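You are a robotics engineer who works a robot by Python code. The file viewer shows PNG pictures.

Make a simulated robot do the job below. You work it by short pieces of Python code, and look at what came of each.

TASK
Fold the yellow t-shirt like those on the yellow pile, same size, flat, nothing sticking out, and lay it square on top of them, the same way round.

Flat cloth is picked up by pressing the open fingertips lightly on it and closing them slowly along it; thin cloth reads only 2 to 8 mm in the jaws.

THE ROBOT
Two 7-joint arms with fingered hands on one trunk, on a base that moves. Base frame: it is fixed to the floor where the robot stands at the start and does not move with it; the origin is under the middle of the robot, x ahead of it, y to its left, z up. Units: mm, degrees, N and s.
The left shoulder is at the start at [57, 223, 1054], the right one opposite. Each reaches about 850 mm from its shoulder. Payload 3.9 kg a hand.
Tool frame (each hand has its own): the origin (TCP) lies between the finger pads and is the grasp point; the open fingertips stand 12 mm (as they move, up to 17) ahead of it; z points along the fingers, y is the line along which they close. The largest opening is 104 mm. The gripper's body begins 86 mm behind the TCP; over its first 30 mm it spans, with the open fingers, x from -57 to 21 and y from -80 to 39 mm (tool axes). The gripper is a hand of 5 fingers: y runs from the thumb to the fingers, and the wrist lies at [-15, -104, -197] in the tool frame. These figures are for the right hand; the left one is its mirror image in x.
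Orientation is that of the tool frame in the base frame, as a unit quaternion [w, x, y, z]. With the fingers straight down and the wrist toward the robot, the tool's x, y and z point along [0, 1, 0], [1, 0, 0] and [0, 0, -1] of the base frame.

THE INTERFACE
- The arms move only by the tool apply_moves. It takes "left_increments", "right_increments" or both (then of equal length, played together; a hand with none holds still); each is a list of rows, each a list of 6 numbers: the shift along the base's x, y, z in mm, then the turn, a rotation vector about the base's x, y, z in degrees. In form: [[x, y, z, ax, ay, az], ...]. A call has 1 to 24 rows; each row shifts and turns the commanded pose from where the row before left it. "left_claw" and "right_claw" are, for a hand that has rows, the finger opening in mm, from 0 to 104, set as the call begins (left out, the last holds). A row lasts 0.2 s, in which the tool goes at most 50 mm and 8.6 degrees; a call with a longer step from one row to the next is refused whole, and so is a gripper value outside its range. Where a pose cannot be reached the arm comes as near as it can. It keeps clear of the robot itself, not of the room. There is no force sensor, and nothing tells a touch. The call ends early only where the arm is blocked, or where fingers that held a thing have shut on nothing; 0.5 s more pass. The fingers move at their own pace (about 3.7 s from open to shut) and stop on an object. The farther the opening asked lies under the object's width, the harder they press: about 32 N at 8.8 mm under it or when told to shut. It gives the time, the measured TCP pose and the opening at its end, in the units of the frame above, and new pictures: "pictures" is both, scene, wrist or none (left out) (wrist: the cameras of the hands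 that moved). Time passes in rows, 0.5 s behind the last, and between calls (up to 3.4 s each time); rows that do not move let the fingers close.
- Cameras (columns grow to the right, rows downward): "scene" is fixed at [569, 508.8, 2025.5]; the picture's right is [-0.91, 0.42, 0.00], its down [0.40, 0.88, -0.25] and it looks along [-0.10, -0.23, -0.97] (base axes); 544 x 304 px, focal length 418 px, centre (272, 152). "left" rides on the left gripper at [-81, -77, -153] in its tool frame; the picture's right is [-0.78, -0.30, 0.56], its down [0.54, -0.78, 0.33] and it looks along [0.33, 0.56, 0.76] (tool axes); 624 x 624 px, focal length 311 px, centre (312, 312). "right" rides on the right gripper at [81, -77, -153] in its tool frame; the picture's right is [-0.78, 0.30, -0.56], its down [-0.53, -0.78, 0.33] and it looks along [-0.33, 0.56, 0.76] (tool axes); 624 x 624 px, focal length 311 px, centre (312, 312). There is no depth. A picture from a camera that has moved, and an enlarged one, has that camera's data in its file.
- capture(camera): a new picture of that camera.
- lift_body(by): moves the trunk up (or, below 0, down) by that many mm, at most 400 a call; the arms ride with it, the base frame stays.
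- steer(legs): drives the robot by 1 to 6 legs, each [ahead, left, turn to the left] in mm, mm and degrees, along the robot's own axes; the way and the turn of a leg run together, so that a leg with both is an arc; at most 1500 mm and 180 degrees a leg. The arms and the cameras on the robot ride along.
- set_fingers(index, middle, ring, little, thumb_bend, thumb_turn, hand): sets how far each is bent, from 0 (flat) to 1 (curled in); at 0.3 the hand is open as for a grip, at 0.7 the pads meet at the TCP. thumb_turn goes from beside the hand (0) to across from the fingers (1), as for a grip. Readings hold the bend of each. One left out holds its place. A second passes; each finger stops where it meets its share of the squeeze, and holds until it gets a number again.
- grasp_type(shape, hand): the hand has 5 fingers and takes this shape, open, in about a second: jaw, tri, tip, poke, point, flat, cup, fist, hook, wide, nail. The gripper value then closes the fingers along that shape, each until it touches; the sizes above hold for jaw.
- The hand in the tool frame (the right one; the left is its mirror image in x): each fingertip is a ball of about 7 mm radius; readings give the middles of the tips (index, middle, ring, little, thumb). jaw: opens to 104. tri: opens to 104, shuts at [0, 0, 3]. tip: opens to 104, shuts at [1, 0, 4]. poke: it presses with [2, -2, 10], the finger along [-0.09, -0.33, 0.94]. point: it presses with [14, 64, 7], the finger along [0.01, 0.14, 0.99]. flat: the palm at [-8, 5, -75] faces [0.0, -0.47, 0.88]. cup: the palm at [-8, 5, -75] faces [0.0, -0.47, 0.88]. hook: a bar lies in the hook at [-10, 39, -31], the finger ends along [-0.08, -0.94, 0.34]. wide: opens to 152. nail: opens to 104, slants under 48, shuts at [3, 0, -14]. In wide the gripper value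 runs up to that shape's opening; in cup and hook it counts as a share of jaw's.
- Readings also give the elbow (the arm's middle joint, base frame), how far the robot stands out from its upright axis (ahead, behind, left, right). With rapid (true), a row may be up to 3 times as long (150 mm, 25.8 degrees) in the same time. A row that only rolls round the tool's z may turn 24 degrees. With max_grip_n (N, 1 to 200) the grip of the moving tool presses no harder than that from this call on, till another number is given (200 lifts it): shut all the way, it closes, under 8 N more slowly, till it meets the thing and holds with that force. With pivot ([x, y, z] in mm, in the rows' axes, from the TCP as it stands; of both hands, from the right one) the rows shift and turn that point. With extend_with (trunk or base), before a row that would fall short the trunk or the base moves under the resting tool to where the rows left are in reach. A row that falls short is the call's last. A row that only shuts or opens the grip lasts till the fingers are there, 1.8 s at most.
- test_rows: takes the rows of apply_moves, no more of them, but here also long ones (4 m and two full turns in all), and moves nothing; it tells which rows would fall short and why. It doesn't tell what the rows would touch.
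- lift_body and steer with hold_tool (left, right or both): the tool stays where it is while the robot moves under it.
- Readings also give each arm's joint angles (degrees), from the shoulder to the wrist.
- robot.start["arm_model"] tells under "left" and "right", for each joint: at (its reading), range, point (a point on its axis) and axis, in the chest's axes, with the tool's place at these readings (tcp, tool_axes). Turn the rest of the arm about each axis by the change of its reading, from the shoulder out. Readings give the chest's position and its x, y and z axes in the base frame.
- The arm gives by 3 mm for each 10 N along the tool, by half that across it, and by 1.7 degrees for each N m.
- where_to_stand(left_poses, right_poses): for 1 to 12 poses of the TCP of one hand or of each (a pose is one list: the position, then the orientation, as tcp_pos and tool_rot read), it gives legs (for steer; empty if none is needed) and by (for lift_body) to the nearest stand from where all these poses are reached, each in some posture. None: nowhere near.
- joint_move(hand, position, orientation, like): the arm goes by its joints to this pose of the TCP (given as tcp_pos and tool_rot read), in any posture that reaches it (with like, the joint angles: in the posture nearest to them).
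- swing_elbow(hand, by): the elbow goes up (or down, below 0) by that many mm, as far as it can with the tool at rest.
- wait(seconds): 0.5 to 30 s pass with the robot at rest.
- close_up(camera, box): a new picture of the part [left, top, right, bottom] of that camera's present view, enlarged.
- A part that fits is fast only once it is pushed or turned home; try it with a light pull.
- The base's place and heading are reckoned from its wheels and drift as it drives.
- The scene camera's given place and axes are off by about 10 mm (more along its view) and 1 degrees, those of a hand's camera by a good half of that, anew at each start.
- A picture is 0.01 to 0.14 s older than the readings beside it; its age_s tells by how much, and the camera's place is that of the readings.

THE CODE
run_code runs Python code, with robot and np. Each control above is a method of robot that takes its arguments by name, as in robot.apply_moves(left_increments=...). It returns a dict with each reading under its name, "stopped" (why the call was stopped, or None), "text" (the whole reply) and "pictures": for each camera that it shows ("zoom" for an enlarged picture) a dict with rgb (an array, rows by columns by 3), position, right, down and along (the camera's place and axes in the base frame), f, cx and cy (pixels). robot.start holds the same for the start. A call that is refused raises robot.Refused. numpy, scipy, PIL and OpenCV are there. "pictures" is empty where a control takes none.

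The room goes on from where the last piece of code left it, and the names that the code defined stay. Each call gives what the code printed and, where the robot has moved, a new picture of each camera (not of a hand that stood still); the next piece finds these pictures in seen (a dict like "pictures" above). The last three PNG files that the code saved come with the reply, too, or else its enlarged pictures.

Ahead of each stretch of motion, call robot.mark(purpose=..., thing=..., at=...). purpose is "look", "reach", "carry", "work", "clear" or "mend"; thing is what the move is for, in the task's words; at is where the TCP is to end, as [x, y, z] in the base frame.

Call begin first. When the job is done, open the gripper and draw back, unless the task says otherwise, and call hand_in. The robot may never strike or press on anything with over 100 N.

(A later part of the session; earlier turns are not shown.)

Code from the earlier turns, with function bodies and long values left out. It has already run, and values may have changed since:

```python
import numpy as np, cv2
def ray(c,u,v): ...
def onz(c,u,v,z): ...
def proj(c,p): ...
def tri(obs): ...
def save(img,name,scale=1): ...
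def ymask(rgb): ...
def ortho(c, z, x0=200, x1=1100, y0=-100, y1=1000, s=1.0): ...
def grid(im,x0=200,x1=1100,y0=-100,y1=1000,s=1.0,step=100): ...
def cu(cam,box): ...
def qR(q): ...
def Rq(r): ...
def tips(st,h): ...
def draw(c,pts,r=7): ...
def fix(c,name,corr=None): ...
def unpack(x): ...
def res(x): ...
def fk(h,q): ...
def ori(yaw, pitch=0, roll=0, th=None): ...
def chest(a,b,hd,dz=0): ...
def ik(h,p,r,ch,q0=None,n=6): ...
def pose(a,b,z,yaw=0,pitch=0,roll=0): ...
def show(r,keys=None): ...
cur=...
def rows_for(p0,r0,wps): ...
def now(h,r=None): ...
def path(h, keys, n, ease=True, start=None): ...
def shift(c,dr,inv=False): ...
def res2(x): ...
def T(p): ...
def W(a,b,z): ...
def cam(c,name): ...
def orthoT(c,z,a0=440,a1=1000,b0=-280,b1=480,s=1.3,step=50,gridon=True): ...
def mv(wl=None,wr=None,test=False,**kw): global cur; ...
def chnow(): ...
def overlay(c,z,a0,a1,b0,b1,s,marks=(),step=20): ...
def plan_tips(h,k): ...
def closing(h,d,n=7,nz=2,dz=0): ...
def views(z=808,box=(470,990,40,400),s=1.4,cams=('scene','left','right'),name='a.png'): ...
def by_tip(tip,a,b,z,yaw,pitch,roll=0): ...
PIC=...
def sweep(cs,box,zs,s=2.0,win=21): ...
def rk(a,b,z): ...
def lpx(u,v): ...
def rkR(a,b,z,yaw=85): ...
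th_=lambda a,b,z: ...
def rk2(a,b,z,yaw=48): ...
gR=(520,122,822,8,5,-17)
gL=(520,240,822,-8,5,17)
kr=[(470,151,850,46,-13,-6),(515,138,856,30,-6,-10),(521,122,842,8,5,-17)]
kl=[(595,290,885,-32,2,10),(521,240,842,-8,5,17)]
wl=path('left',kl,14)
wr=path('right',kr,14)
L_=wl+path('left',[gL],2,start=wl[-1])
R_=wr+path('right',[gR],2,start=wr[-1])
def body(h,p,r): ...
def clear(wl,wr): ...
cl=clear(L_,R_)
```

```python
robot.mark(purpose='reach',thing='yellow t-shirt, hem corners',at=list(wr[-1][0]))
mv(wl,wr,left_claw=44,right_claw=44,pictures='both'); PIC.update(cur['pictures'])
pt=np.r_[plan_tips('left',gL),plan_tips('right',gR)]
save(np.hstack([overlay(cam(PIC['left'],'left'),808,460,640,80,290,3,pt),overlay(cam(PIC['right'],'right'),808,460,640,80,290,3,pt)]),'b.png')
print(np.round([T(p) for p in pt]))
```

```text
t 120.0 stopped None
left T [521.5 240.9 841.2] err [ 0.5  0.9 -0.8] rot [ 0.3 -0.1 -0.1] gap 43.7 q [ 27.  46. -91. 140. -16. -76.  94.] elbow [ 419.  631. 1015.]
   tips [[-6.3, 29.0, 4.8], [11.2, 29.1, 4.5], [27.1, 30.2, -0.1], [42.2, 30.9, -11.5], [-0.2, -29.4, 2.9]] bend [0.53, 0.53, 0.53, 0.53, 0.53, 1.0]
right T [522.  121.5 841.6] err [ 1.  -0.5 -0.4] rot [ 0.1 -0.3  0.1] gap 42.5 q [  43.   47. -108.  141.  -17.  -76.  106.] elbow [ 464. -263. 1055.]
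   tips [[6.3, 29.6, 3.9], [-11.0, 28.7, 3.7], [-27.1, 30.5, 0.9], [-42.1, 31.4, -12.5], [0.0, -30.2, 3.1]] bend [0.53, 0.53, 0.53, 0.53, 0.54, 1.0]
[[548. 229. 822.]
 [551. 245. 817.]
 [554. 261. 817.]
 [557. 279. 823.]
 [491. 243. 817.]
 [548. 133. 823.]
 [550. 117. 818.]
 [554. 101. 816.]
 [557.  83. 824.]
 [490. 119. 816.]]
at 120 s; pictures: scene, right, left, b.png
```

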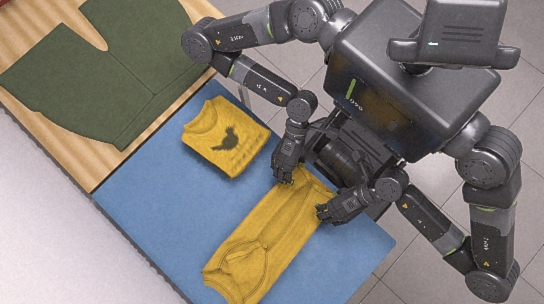

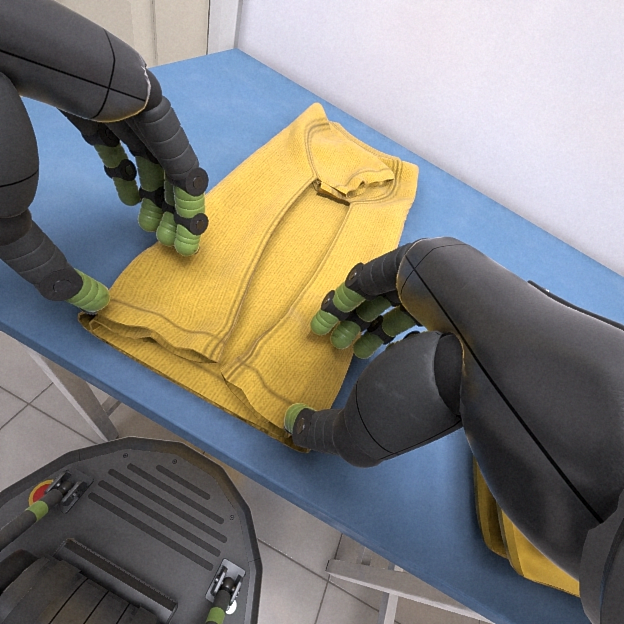

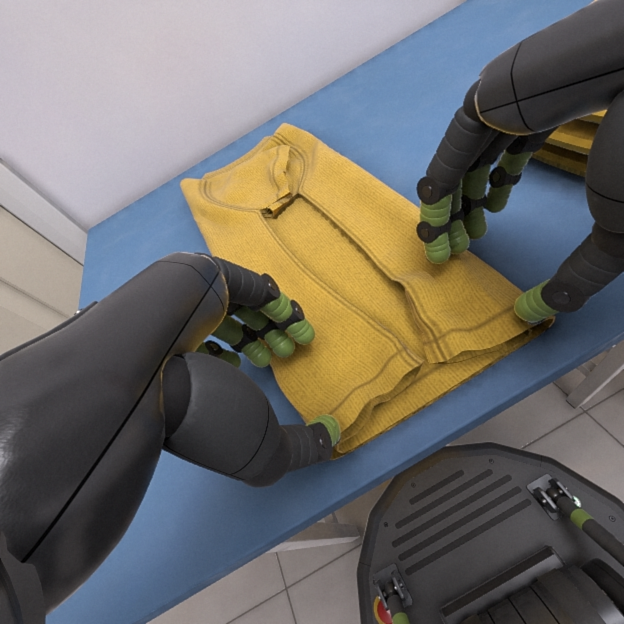

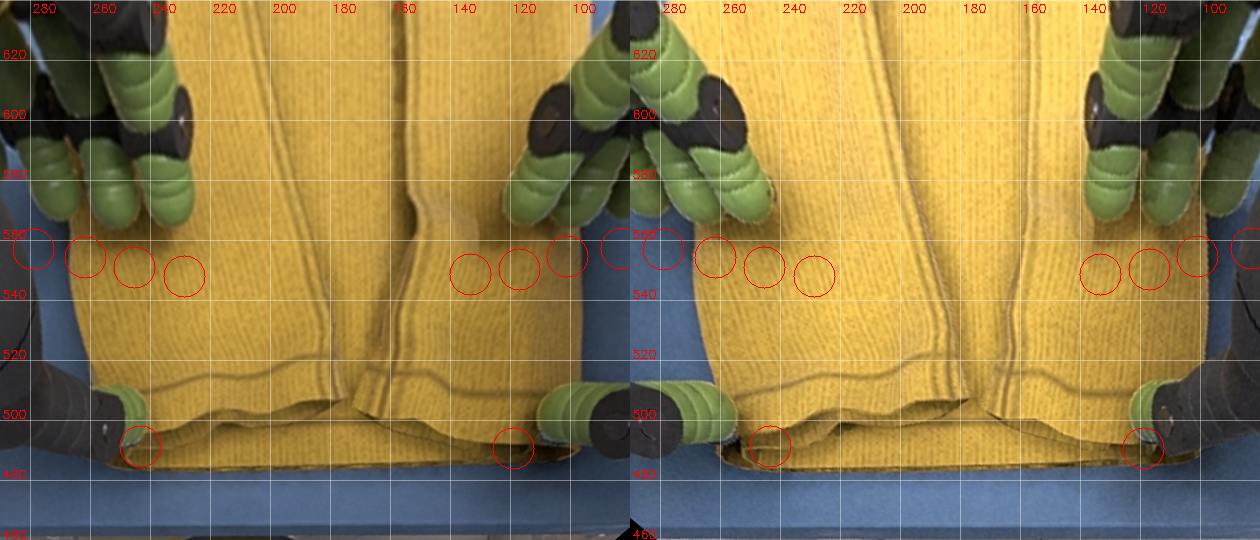

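```python
gR=(523,123,815.5,8,4.5,-17); gL=(523,239,816,-8,4.5,17)
robot.mark(purpose='reach',thing='yellow t-shirt, hem corners',at=list(W(*gR[:3])))
mv(path('left',[(523,239,828,-8,4.5,17),gL],6),path('right',[(523,123,828,8,4.5,-17),gR],6),pictures='wrist')
save(cu('left',[400,180,600,380])['rgb'],'b.png'); save(cu('right',[30,180,230,380])['rgb'],'c.png')
```

```text
t 121.6 stopped None
left T [522.9 239.8 817.1] err [-0.1  0.8  1.1] rot [ 0.2  0.  -0. ] gap 44.1 q [ 25.  45. -91. 136. -17. -72.  95.] elbow [ 415.  630. 1011.]
   tips [[-6.3, 29.0, 4.8], [11.2, 29.1, 4.5], [27.1, 30.2, -0.1], [42.2, 30.9, -11.5], [0.0, -29.3, 2.7]] bend [0.53, 0.53, 0.53, 0.53, 0.53, 1.0]
right T [524.1 123.2 816.9] err [1.1 0.2 1.4] rot [ 0.3 -0.1  0.2] gap 42.9 q [  42.   46. -109.  136.  -18.  -72.  108.] elbow [ 464. -260. 1050.]
   tips [[6.3, 29.6, 3.9], [-11.0, 28.7, 3.7], [-27.1, 30.5, 0.9], [-42.1, 31.4, -12.5], [-0.2, -28.8, 3.5]] bend [0.53, 0.53, 0.53, 0.53, 0.54, 1.0]
at 122 s; pictures: scene, right, left, b.png, c.png
```

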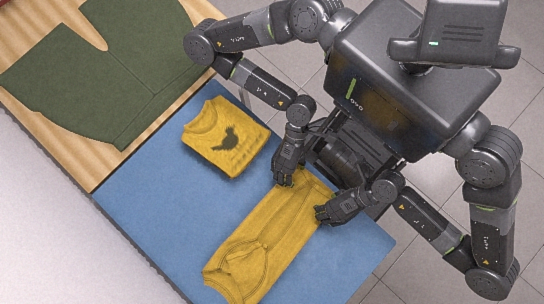

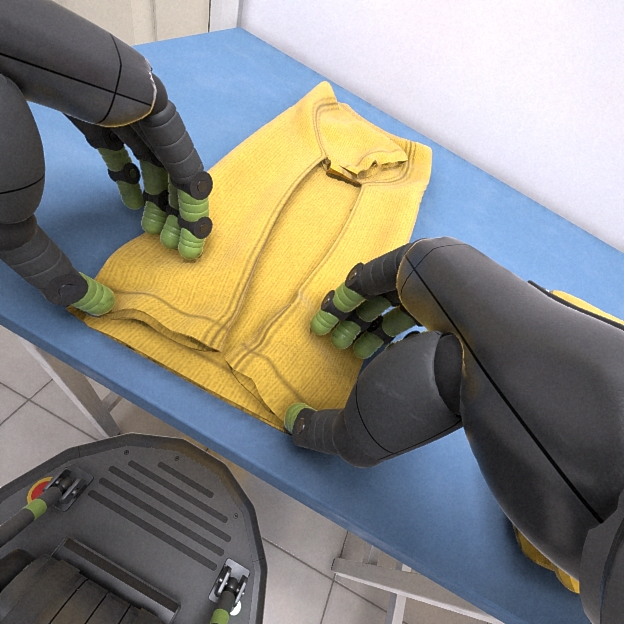

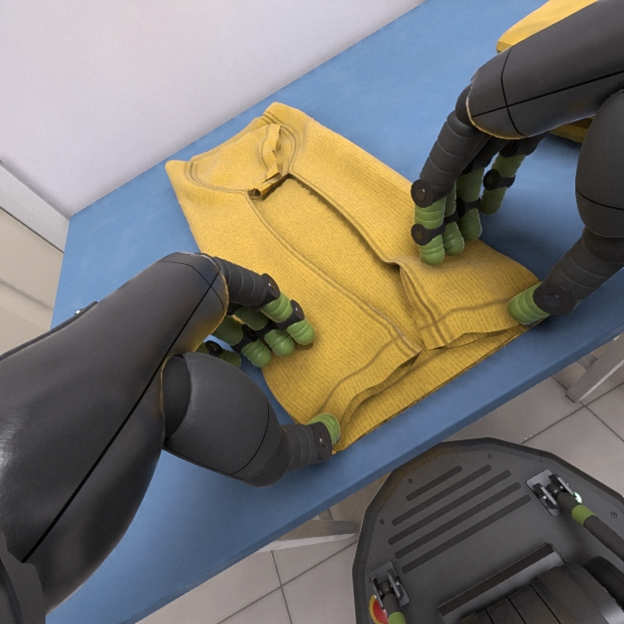

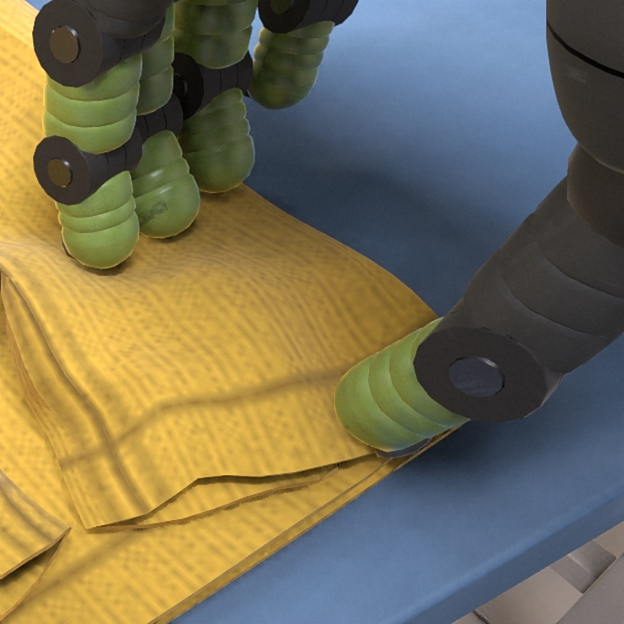

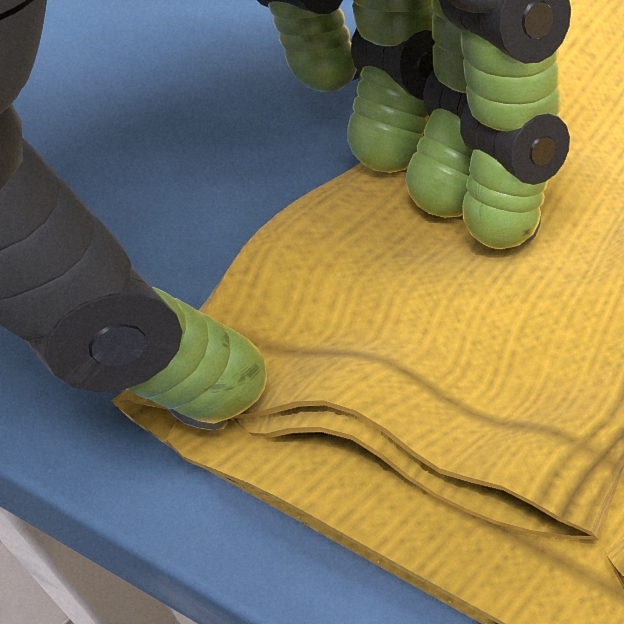

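```python
wl=[];wr=[]
for i in range(9):
    u=min(1,(i+1)/7); D=58-40*u; p=min(11,np.degrees(np.arcsin(4.5/D)))
    wl.append((W(523+21*u,239-1*u,816),ori(-8,p,17))); wr.append((W(523+21*u,123+1*u,815.5),ori(8,p,-17)))
mv(wl,wr,left_claw=0,right_claw=0,pictures='wrist')
save(cu('left',[380,180,580,380])['rgb'],'b.png'); save(cu('right',[50,180,250,380])['rgb'],'c.png')
```

```text
t 124.0 stopped None
left T [543.9 238.2 818.1] err [-0.1  0.2  2.1] rot [ 0.1 -0.2 -0.1] gap 0.0 q [ 25.  45. -92. 133. -25. -69.  97.] elbow [ 415.  630. 1011.]
   tips [[-6.6, 3.9, 4.8], [10.4, 2.8, 4.3], [27.0, 1.4, 0.2], [42.3, 1.7, -13.1], [-1.9, -11.7, 3.8]] bend [0.69, 0.71, 0.71, 0.72, 0.67, 1.0]
right T [544.9 124.7 818. ] err [0.9 0.7 2.5] rot [0.5 0.  0.3] gap 0.0 q [  40.   47. -109.  134.  -26.  -71.  109.] elbow [ 459. -260. 1047.]
   tips [[6.3, 5.5, 4.3], [-10.9, 5.7, 4.5], [-28.0, -0.3, 0.9], [-42.0, 1.7, -11.5], [1.1, -11.0, 4.2]] bend [0.67, 0.7, 0.72, 0.72, 0.7, 1.0]
at 125 s; pictures: scene, right, left, b.png, c.png
```

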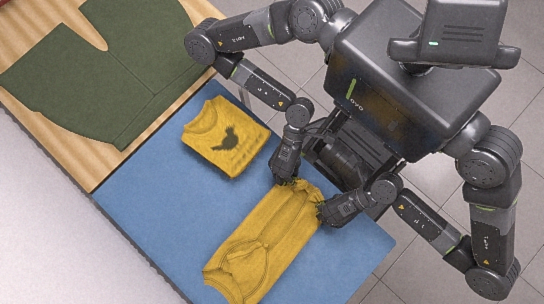

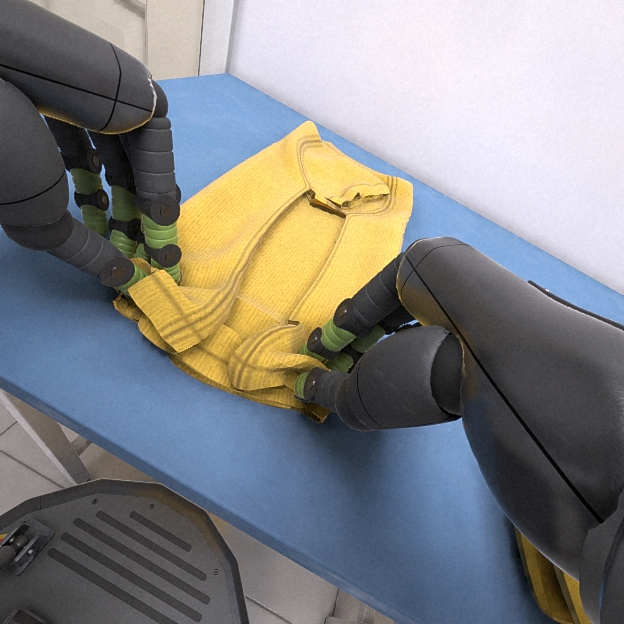

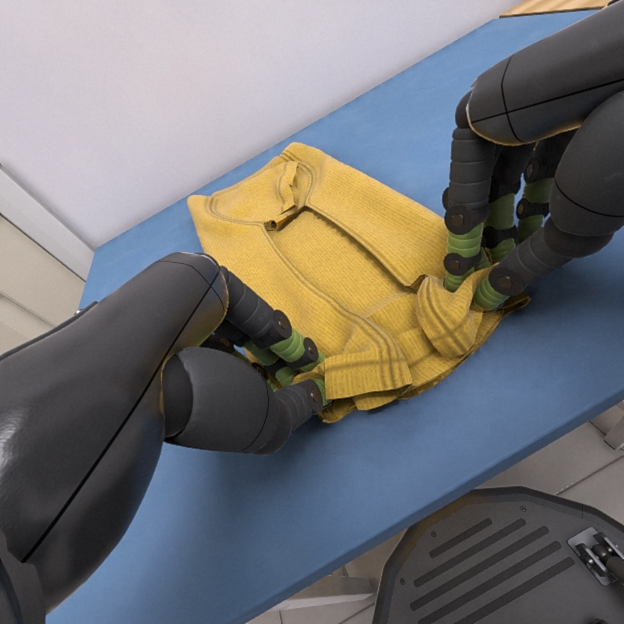

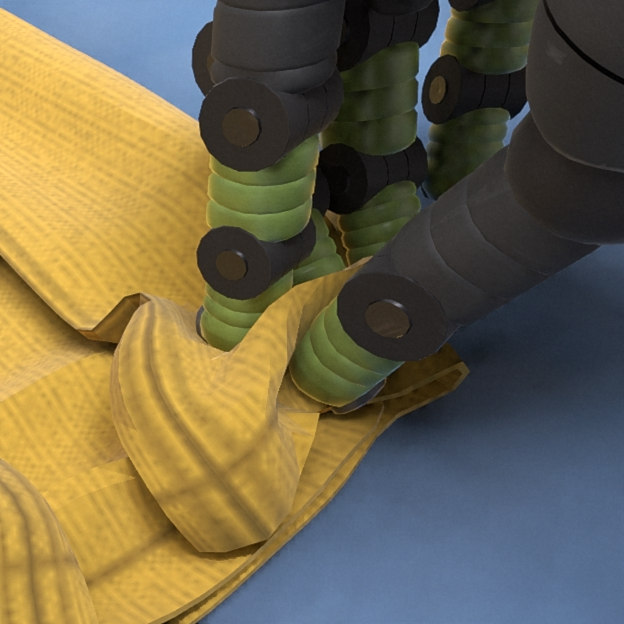

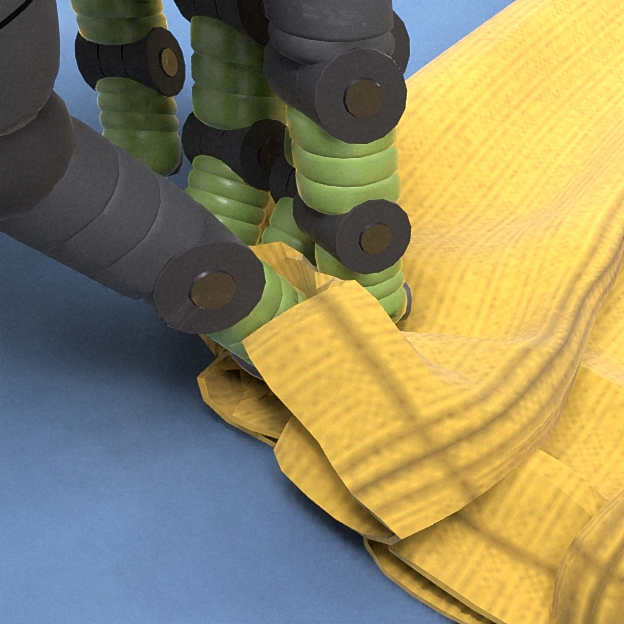

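```python
def pair(keys,n,half=57.5,yaw=8):
    kl=[(a,bm+half,z,-yaw,p,ro) for a,bm,z,p,ro in keys]; kr=[(a,bm-half,z,yaw,p,-ro) for a,bm,z,p,ro in keys]
    return path('left',kl,n),path('right',kr,n)
wl,wr=pair([(556,181,852,8,17),(592,183,897,2,18),(650,186,921,-6,19)],10)
print(clear(wl,wr)); r=mv(wl,wr,test=True)
robot.mark(purpose='work',thing='yellow t-shirt, fold hem up to the shoulders',at=list(W(800,137,868)))
if 'short' not in r['text']:
    mv(wl,wr,pictures='both'); PIC.update(cur['pictures']); views(box=(520,990,40,360),s=1.5)
```

```text
[35. 35. 34. 35. 35. 35. 35. 35. 34. 34.]
every row is in reach
t 130.1 stopped None
left T [649.6 244.6 921. ] err [-0.4  1.1  0. ] rot [ 0.3 -0.  -0.1] gap 0.0 q [ 52.  44. -74. 131.  35. -73.  82.] elbow [ 508.  627. 1084.]
   tips [[-7.4, 5.8, 5.6], [11.3, 2.1, 4.9], [26.5, -0.6, 0.7], [42.3, 1.7, -13.1], [-3.0, -9.4, 3.3]] bend [0.66, 0.71, 0.72, 0.72, 0.69, 1.0]
right T [650.  128.5 919.8] err [-0.   0.  -1.2] rot [ 0.2 -0.2  0.1] gap 0.0 q [ 69.  47. -94. 131.  36. -64.  93.] elbow [ 533. -260. 1145.]
   tips [[7.1, 4.3, 5.3], [-11.6, 4.9, 5.3], [-27.9, -0.4, 0.3], [-42.0, 1.7, -11.5], [0.3, -10.7, 4.0]] bend [0.68, 0.7, 0.72, 0.72, 0.7, 1.0]
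at 131 s; pictures: scene, right, left, a.png
```

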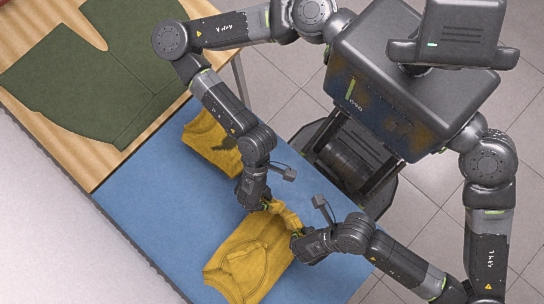

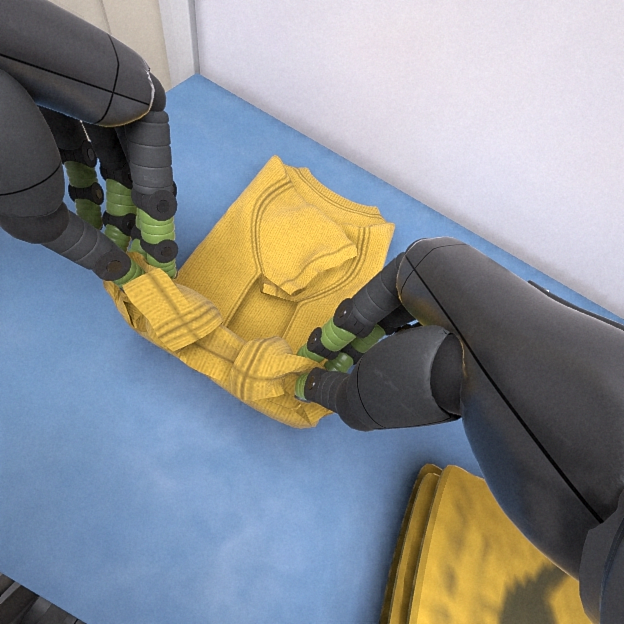

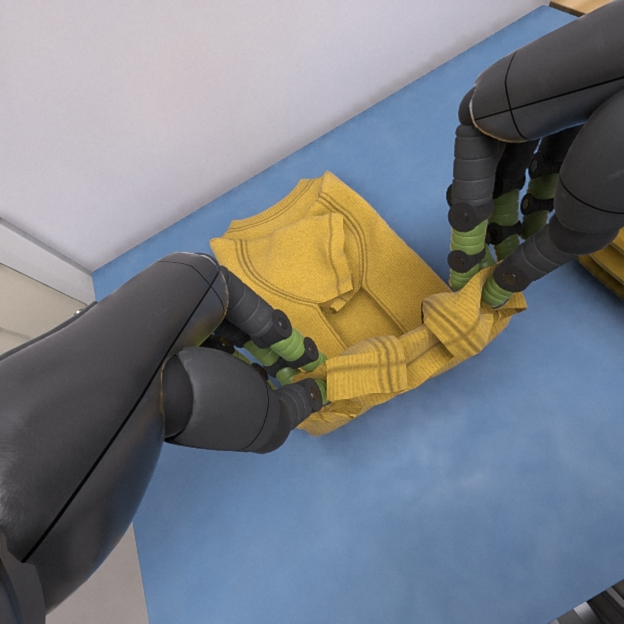

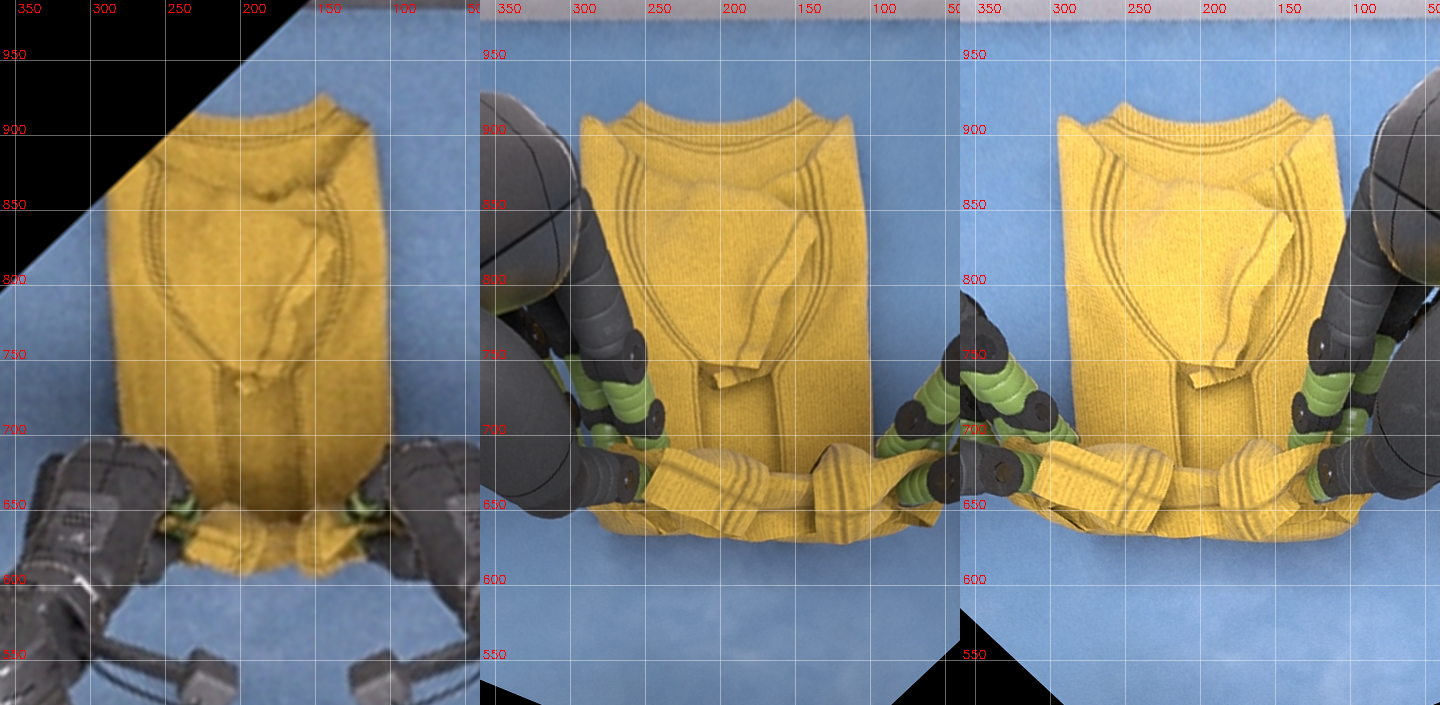

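```python
wl,wr=pair([(715,189,924,-13,21),(770,192,908,-20,23),(808,194,882,-26,24)],10)
print(clear(wl,wr)); r=mv(wl,wr,test=True)
if 'short' not in r['text']:
    mv(wl,wr,pictures='both'); PIC.update(cur['pictures']); views(z=815,box=(620,990,40,360),s=1.5)
```

```text
[35. 36. 38. 40. 42. 44. 45. 46. 46. 46.]
every row is in reach
t 137.1 stopped None
left T [807.6 252.3 881.5] err [-0.4  0.8 -0.5] rot [ 0.3 -0.2 -0.3] gap 0.0 q [ 62.  28. -70.  78.  72. -68.  48.] elbow [ 575.  550. 1096.]
   tips [[-7.4, 5.8, 5.6], [11.3, 2.1, 4.9], [26.5, -0.6, 0.7], [42.3, 1.7, -13.1], [-3.0, -9.4, 3.3]] bend [0.67, 0.71, 0.72, 0.72, 0.69, 1.0]
right T [808.7 137.4 880.6] err [ 0.7  0.9 -1.4] rot [-0.1  0.  -0.1] gap 0.0 q [ 74.  28. -91.  77.  84. -56.  52.] elbow [ 596. -172. 1149.]
   tips [[6.8, 3.4, 5.2], [-12.2, 5.3, 5.5], [-27.9, -0.4, 0.3], [-42.0, 1.7, -11.5], [0.3, -10.7, 4.0]] bend [0.68, 0.7, 0.72, 0.72, 0.7, 1.0]
at 137 s; pictures: scene, right, left, a.png
```

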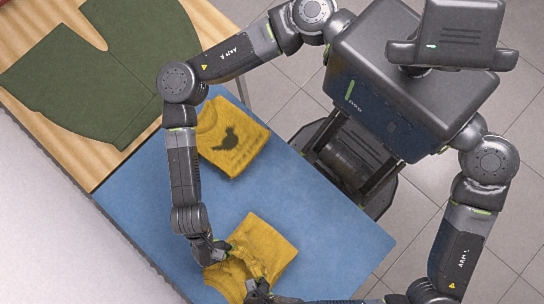

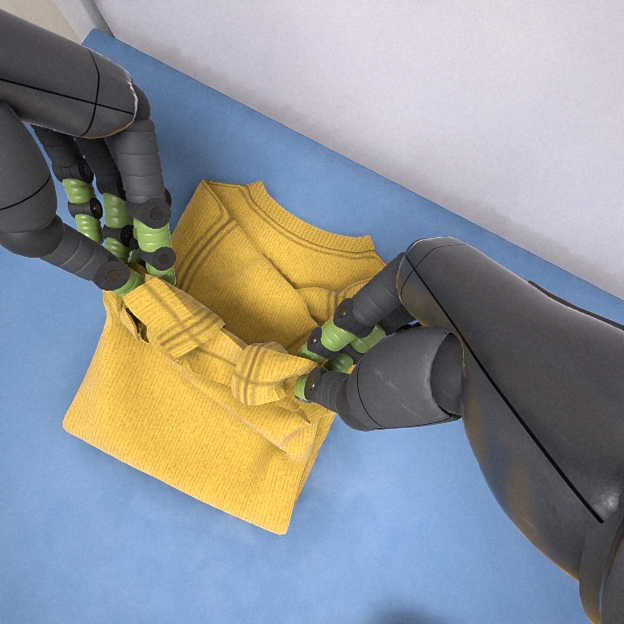

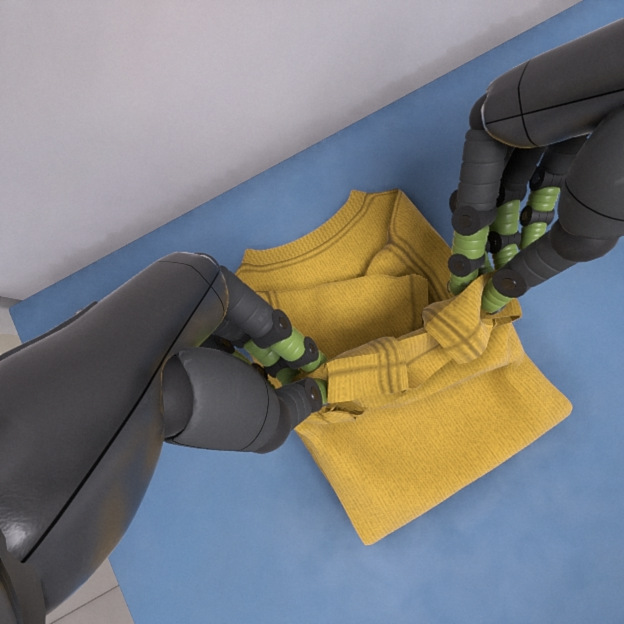

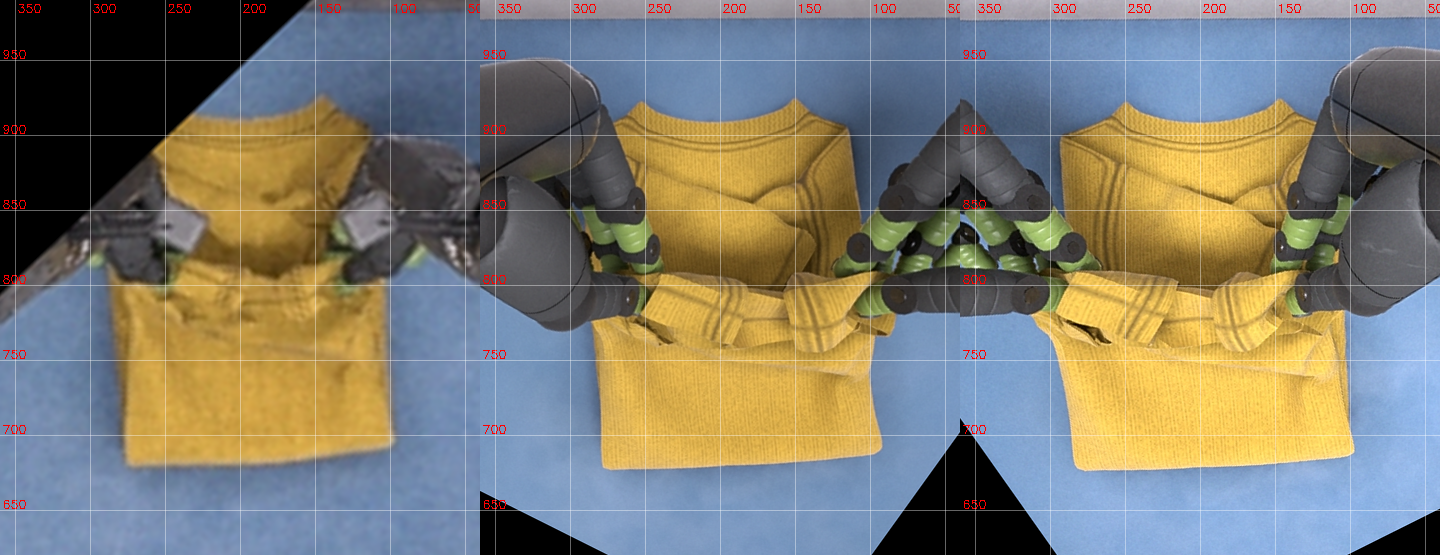

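```python
wl,wr=pair([(838,195,873,-28,24),(860,196,863,-29,24)],6)
print(clear(wl,wr)); r=mv(wl,wr,test=True)
if 'short' not in r['text']:
    mv(wl,wr,pictures='both'); PIC.update(cur['pictures']); views(z=815,box=(620,990,40,360),s=1.5)
```

```text
[45. 45. 44. 44. 43. 43.]
every row is in reach
t 138.9 stopped None
left T [860.2 254.4 862.2] err [ 0.2  0.9 -0.8] rot [ 0.2 -0.2 -0.3] gap 0.0 q [ 64.  18. -68.  54.  76. -68.  34.] elbow [ 599.  495. 1100.]
   tips [[-7.4, 5.8, 5.6], [11.3, 2.1, 4.9], [26.5, -0.6, 0.7], [42.3, 1.7, -13.1], [-3.0, -9.4, 3.3]] bend [0.67, 0.71, 0.72, 0.72, 0.69, 1.0]
right T [861.  139.  861.2] err [ 1.   0.5 -1.8] rot [ 0.3 -0.3  0. ] gap 0.0 q [ 72.  17. -87.  52.  91. -60.  36.] elbow [ 614. -113. 1135.]
   tips [[6.8, 3.4, 5.2], [-11.6, 4.7, 3.9], [-27.9, -0.4, 0.3], [-42.0, 1.7, -11.5], [0.3, -10.7, 4.0]] bend [0.68, 0.7, 0.72, 0.72, 0.7, 1.0]
at 139 s; pictures: scene, right, left, a.png
```

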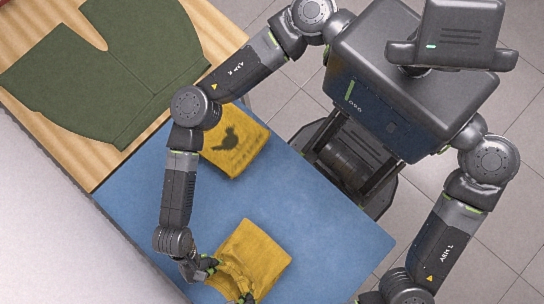

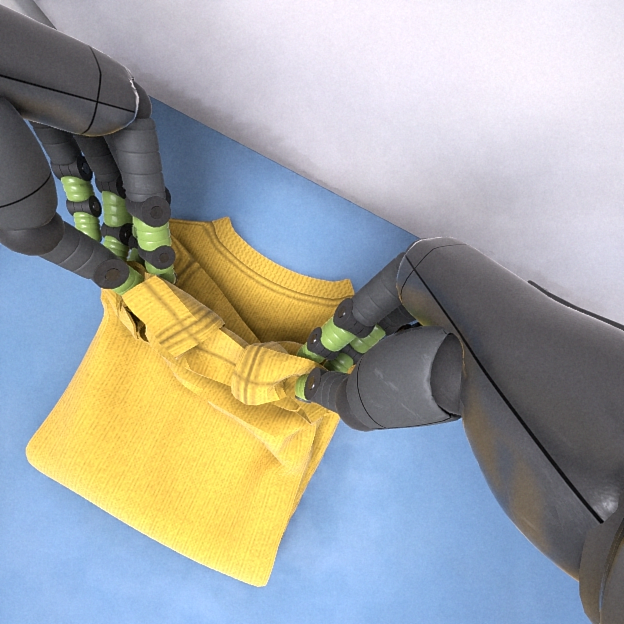

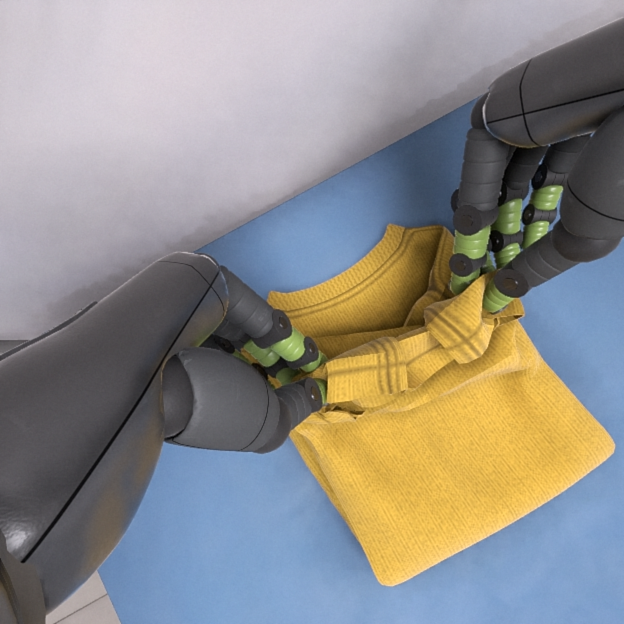

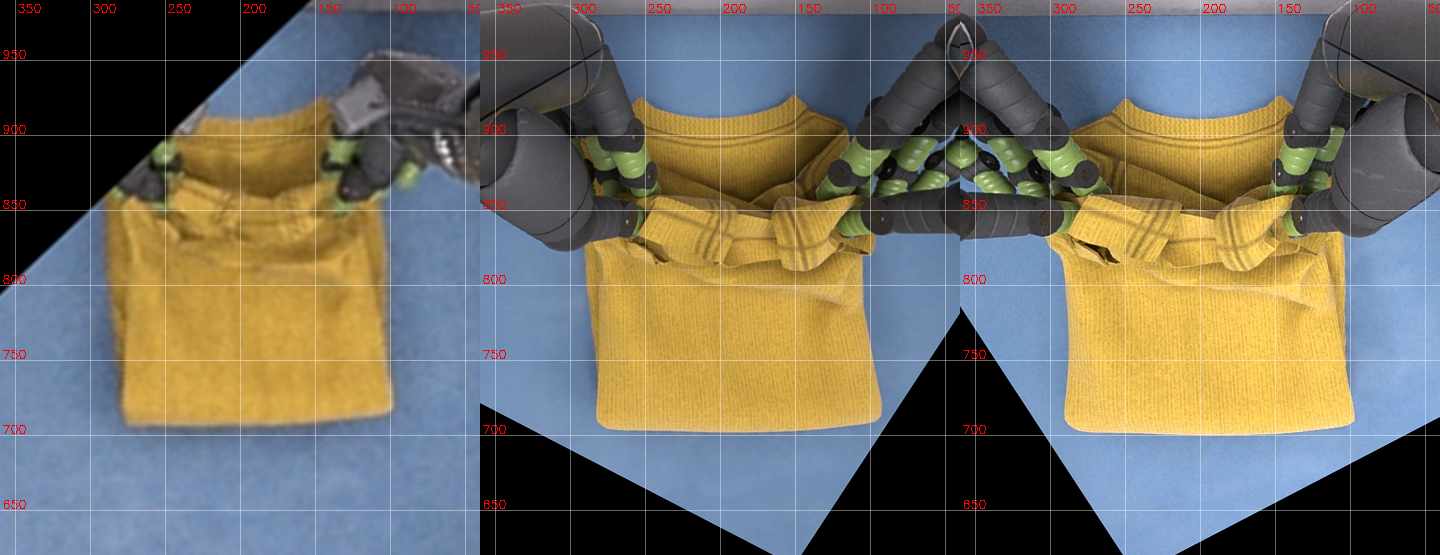

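```python
wl,wr=pair([(872,196,852,-29,24)],3)
r=mv(wl,wr,test=True)
if 'short' not in r['text']:
    mv(wl,wr)
    robot.mark(purpose='clear',thing='yellow t-shirt, hem',at=list(W(886,139,858)))
    wl,wr=pair([(886,196,858,-16,22)],6)
    mv(wl,wr,left_claw=36,right_claw=36,pictures='both'); PIC.update(cur['pictures']); views(z=820,box=(660,990,40,360),s=1.5)
    j1_=cu('left',[270,220,570,520]); j2_=cu('right',[54,220,354,520])
    save(j1_['rgb'],'b.png'); save(j2_['rgb'],'c.png')
    print(np.round([T(p) for p in tips(cur,'left')])); print(np.round([T(p) for p in tips(cur,'right')]))
```

```text
every row is in reach
t 140.1 stopped None
left T [872.  254.1 851.1] err [-0.   0.6 -0.9] rot [ 0.2 -0.2 -0.3] gap 0.0 q [ 65.  15. -68.  47.  77. -67.  30.] elbow [ 604.  477. 1100.]
   tips [[-7.4, 5.8, 5.6], [11.3, 2.1, 4.9], [26.5, -0.6, 0.7], [42.3, 1.7, -13.1], [-3.0, -9.4, 3.3]] bend [0.67, 0.71, 0.72, 0.72, 0.69, 1.0]
right T [873.2 138.4 850.5] err [ 1.2 -0.1 -1.5] rot [ 0.1 -0.3  0.1] gap 0.0 q [ 71.  14. -86.  45.  92. -60.  31.] elbow [ 616.  -94. 1130.]
   tips [[6.8, 3.4, 5.2], [-11.6, 4.7, 3.9], [-27.9, -0.4, 0.3], [-42.0, 1.7, -11.5], [0.3, -10.7, 4.0]] bend [0.68, 0.7, 0.72, 0.72, 0.7, 1.0]
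t 141.6 stopped None
left T [885.8 253.9 856.8] err [-0.2  0.4 -1.2] rot [ 0.   0.2 -0.1] gap 37.1 q [ 63.  21. -70.  60.  69. -57.  36.] elbow [ 592.  510. 1095.]
   tips [[-5.9, 25.4, 4.5], [10.2, 25.0, 4.0], [27.4, 26.1, -0.4], [43.6, 27.3, -13.1], [-0.1, -25.3, 2.6]] bend [0.56, 0.57, 0.56, 0.57, 0.56, 1.0]
right T [886.8 138.4 856.9] err [ 0.8 -0.1 -1.1] rot [-0.1  0.1 -0. ] gap 36.7 q [ 72.  20. -90.  59.  83. -47.  40.] elbow [ 610. -129. 1136.]
   tips [[5.8, 25.1, 3.5], [-10.2, 25.4, 4.0], [-28.5, 25.1, 0.6], [-43.1, 27.9, -12.4], [0.2, -26.6, 2.8]] bend [0.56, 0.56, 0.56, 0.56, 0.56, 1.0]
[[908. 243. 848.]
 [909. 259. 843.]
 [912. 276. 840.]
 [917. 295. 845.]
 [861. 256. 862.]]
[[909. 148. 849.]
 [910. 134. 843.]
 [911. 115. 839.]
 [918.  98. 845.]
 [861. 136. 862.]]
at 142 s; pictures: scene, right, left, a.png, b.png, c.png
```

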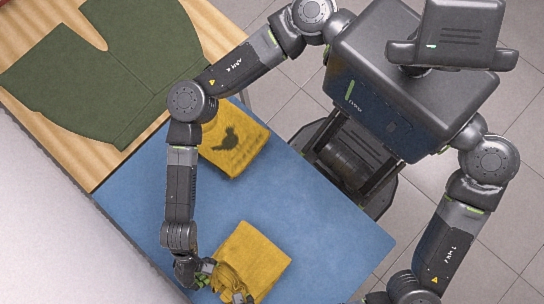

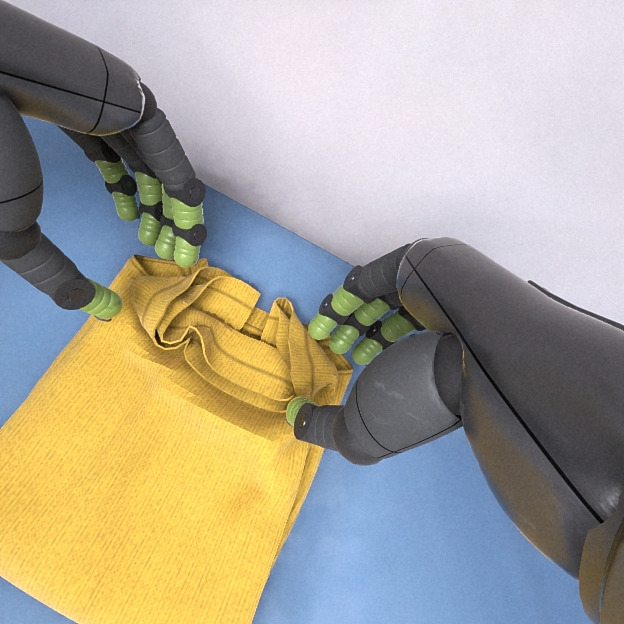

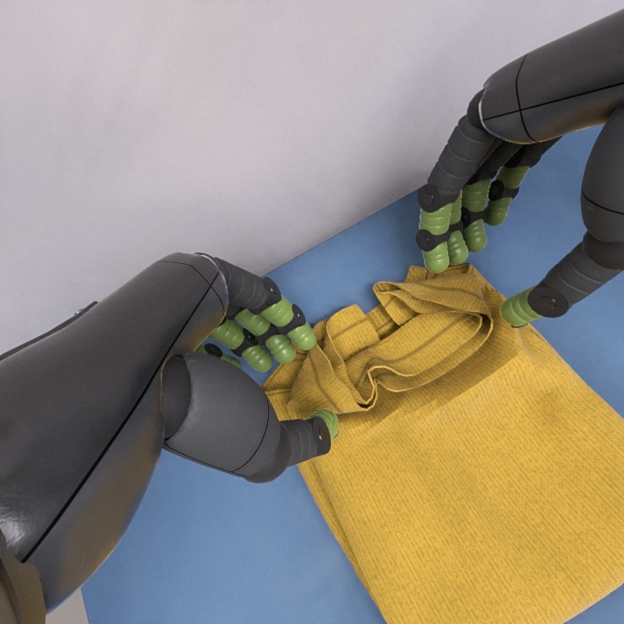

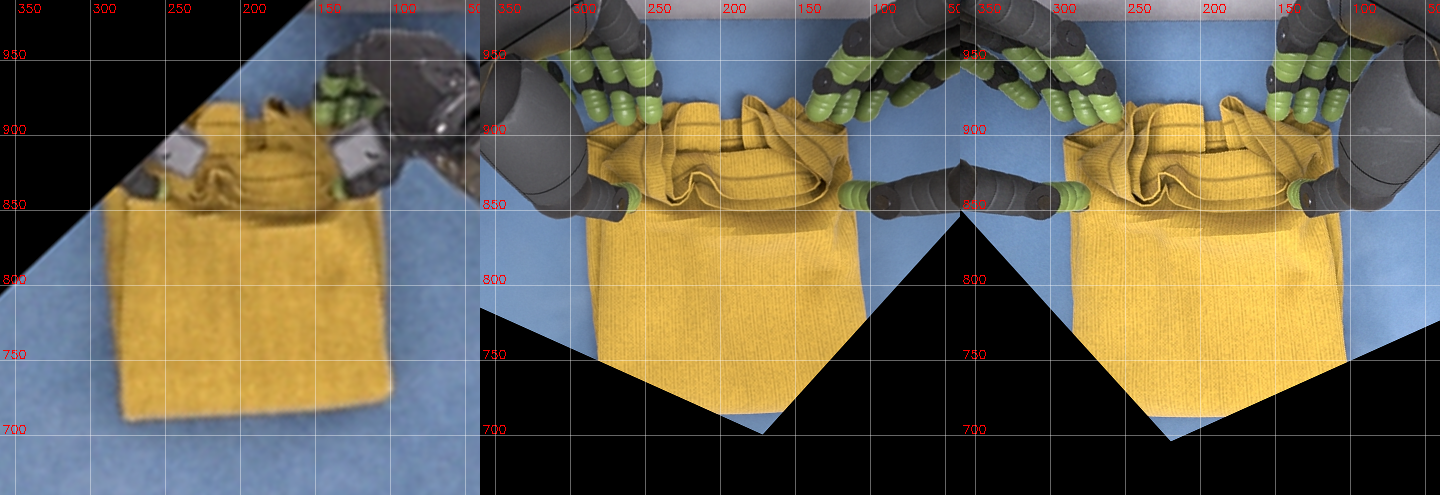

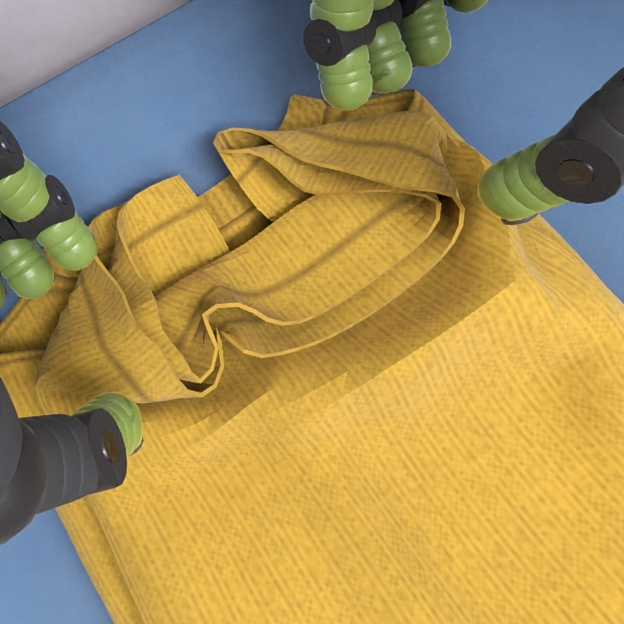

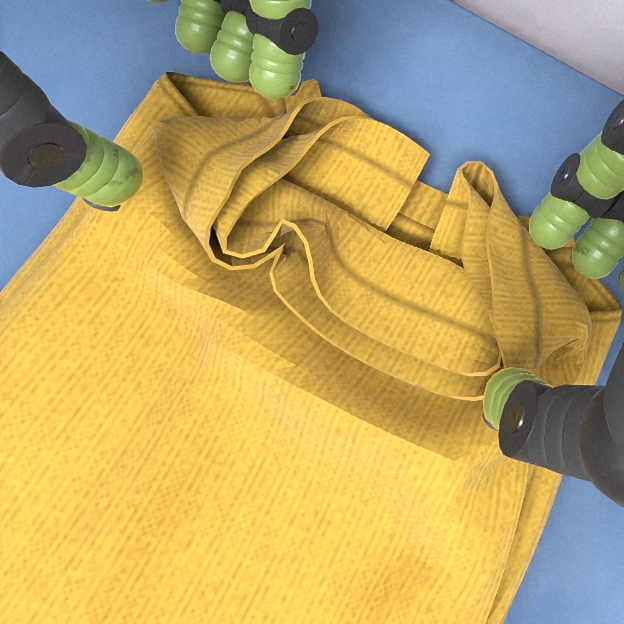

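```python
cL,cR=cam(j1_,'left'),cam(j2_,'right')
for n,o in {'lip corner L':[(cL,205,396),(cR,228,268)],'lip kink':[(cL,204,314),(cR,283,222)],'lip low':[(cL,260,355),(cR,275,292)],'lip corner R':[(cL,462,208),(cR,500,385)],'flapL tip':[(cL,180,176),(cR,429,155)],'flapR tip':[(cL,218,135),(cR,470,162)],'collar':[(cL,292,96),(cR,520,216)]}.items():
    p,e=tri(o); print(n,np.round(T(p),1),np.round(e).tolist())
box=(760,920,100,290)
Hh,Q=sweep([cL,cR],box,np.arange(805,865,.7),3.0,29)
print('   ',' '.join('%4d'%b for b in range(280,100,-10)))
for a in range(910,760,-10):
    print(a,' '.join(('%4d'%Hh[int((920-a)*3),int((290-b)*3)] if Q[int((920-a)*3),int((290-b)*3)]>.6 else '   .') for b in range(280,100,-10)))
```

```text
lip corner L [852.7 231.9 823.1] [[-0.0, -1.0], [-1.0, 1.0]]
lip kink [872.9 220.4 839.4] [[1.0, 1.0], [1.0, -1.0]]
lip low [854.5 211.9 834.4] [[1.0, 2.0], [2.0, -2.0]]
lip corner R [862.8 139.7 841.8] [[1.0, 1.0], [1.0, -1.0]]
flapL tip [921.4 199.9 810.4] [[0.0, 0.0], [0.0, -0.0]]
flapR tip [923.  183.7 825.1] [[1.0, 2.0], [1.0, -2.0]]
collar [915.4 159.4 836.7] [[7.0, 11.0], [6.0, -12.0]]
     280  270  260  250  240  230  220  210  200  190  180  170  160  150  140  130  120  110
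910    .    .  849  856    .    .  813  812  811    .    .  824  819  855    .    .  805    .
900    .    .    .    .  831    .  809  809  809  805  812  826    .  823    .    .    .    .
890  819    .    .    .    .    .  809  809  808  810  812  823    .    .    .    .    .    .
880    .    .  837    .  840  835  827    .    .    .    .  824  826    .  837    .    .    .
870    .    .    .  839    .    .    .    .  829  822  817  820  821  814    .    .    .    .
860    .    .  847  834  839    .    .  837  835    .  805    .  829  830    .    .    .    .
850    .    .    .    .    .  829    .  837  839    .  807  821  823  827    .    .    .    .
840    .    .    .    .    .  828  831    .    .    .    .    .  835  835    .    .    .    .
830    .  831  807  826  826    .    .    .    .    .  828  821    .    .    .    .    .    .
820    .  832  832    .  828  828    .    .    .    .    .    .    .    .    .    .    .    .
810    .  825  833  851  828  828    .    .    .  825    .    .  842    .    .    .    .    .
800  825  839  853  864  830  829    .    .    .  823    .  823  842    .    .    .  807    .
790    .    .  839  852    .    .    .    .    .    .  842  823  823  863  849  835  822  808
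780    .    .    .    .    .    .    .    .    .  824  823    .  862  849  835  821    .    .
770    .    .    .    .    .    .    .    .    .    .    .    .    .    .    .    .    .    .
at 142 s; pictures: none, as the robot has not moved
```

```python
TH36=np.array([0,-25.8,2.8])
def tp(a,bl,br,z,p=24,ro=26,yaw=5,dzl=0): return by_tip(TH36,a,bl,z+dzl,-yaw,p,ro),by_tip(TH36,a,br,z,yaw,p,-ro)
K1=[tp(848,250,142,880,2,24,7),tp(830,236,152,862,20),tp(832,234,154,836,24,dzl=3)]
K2=[tp(858,236,152,833,dzl=2),tp(884,240,148,828,dzl=1),tp(912,246,144,825)]
wl=path('left',[k[0] for k in K1],11); wr=path('right',[k[1] for k in K1],11)
wl2=path('left',[k[0] for k in K2],9,start=wl[-1]); wr2=path('right',[k[1] for k in K2],9,start=wr[-1])
print(clear(wl+wl2,wr+wr2)); r=mv(wl+wl2,wr+wr2,test=True)
for w in (wl,wl2): print(np.round([T(w[-1][0]+w[-1][1].apply(t)) for t in cur['left_fingertips']]))
print(max(T(p)[0]+k for p,k in zip(*body('left',*wl2[-1]))))
```

```text
[46. 49. 52. 55. 57. 56. 53. 50. 49. 47. 46. 46. 47. 49. 52. 55. 59. 62.
 65. 67.]
every row is in reach
[[878. 224. 861.]
 [881. 238. 855.]
 [885. 255. 852.]
 [886. 276. 856.]
 [832. 234. 839.]]
[[958. 236. 847.]
 [961. 250. 841.]
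 [965. 267. 838.]
 [966. 288. 842.]
 [912. 246. 825.]]
978.189198332721
at 142 s; pictures: scene
```

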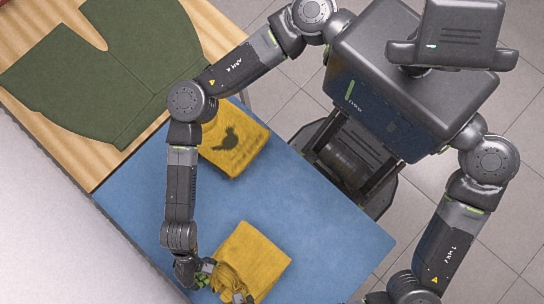

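```python
K2=[tp(858,236,152,833,dzl=2),tp(884,240,148,828,dzl=1),tp(906,245,145,825.5)]
wl2=path('left',[k[0] for k in K2],9,start=wl[-1]); wr2=path('right',[k[1] for k in K2],9,start=wr[-1])
robot.mark(purpose='work',thing='yellow t-shirt, smooth the hem',at=list(wr2[-1][0]))
mv(wl+wl2,wr+wr2,pictures='both'); PIC.update(cur['pictures']); views(z=820,box=(660,990,40,360),s=1.5)
j1_=cu('left',[270,260,570,560]); j2_=cu('right',[54,260,354,560])
save(j1_['rgb'],'b.png'); save(j2_['rgb'],'c.png')
```

```text
t 146.3 stopped None
left T [928.5 244.9 837.9] err [-0.1  0.6 -0.4] rot [ 0.   0.1 -0.1] gap 37.1 q [ 46.  25. -65.  69.  13. -17.  68.] elbow [ 534.  533. 1024.]
   tips [[-5.9, 25.4, 4.5], [10.2, 25.0, 4.0], [27.4, 26.1, -0.4], [43.6, 27.3, -13.1], [-0.1, -25.3, 2.6]] bend [0.56, 0.57, 0.56, 0.57, 0.56, 1.0]
right T [929.7 145.6 836.6] err [ 1.1 -0.2 -1.7] rot [0.1 0.1 0.2] gap 36.7 q [ 51.  25. -76.  68.   1. -17.  89.] elbow [ 551. -154. 1044.]
   tips [[5.8, 25.1, 3.5], [-10.2, 25.4, 4.0], [-28.5, 25.1, 0.6], [-43.1, 27.9, -12.4], [0.2, -26.6, 2.8]] bend [0.56, 0.56, 0.56, 0.56, 0.56, 1.0]
at 146 s; pictures: scene, right, left, a.png, b.png, c.png
```

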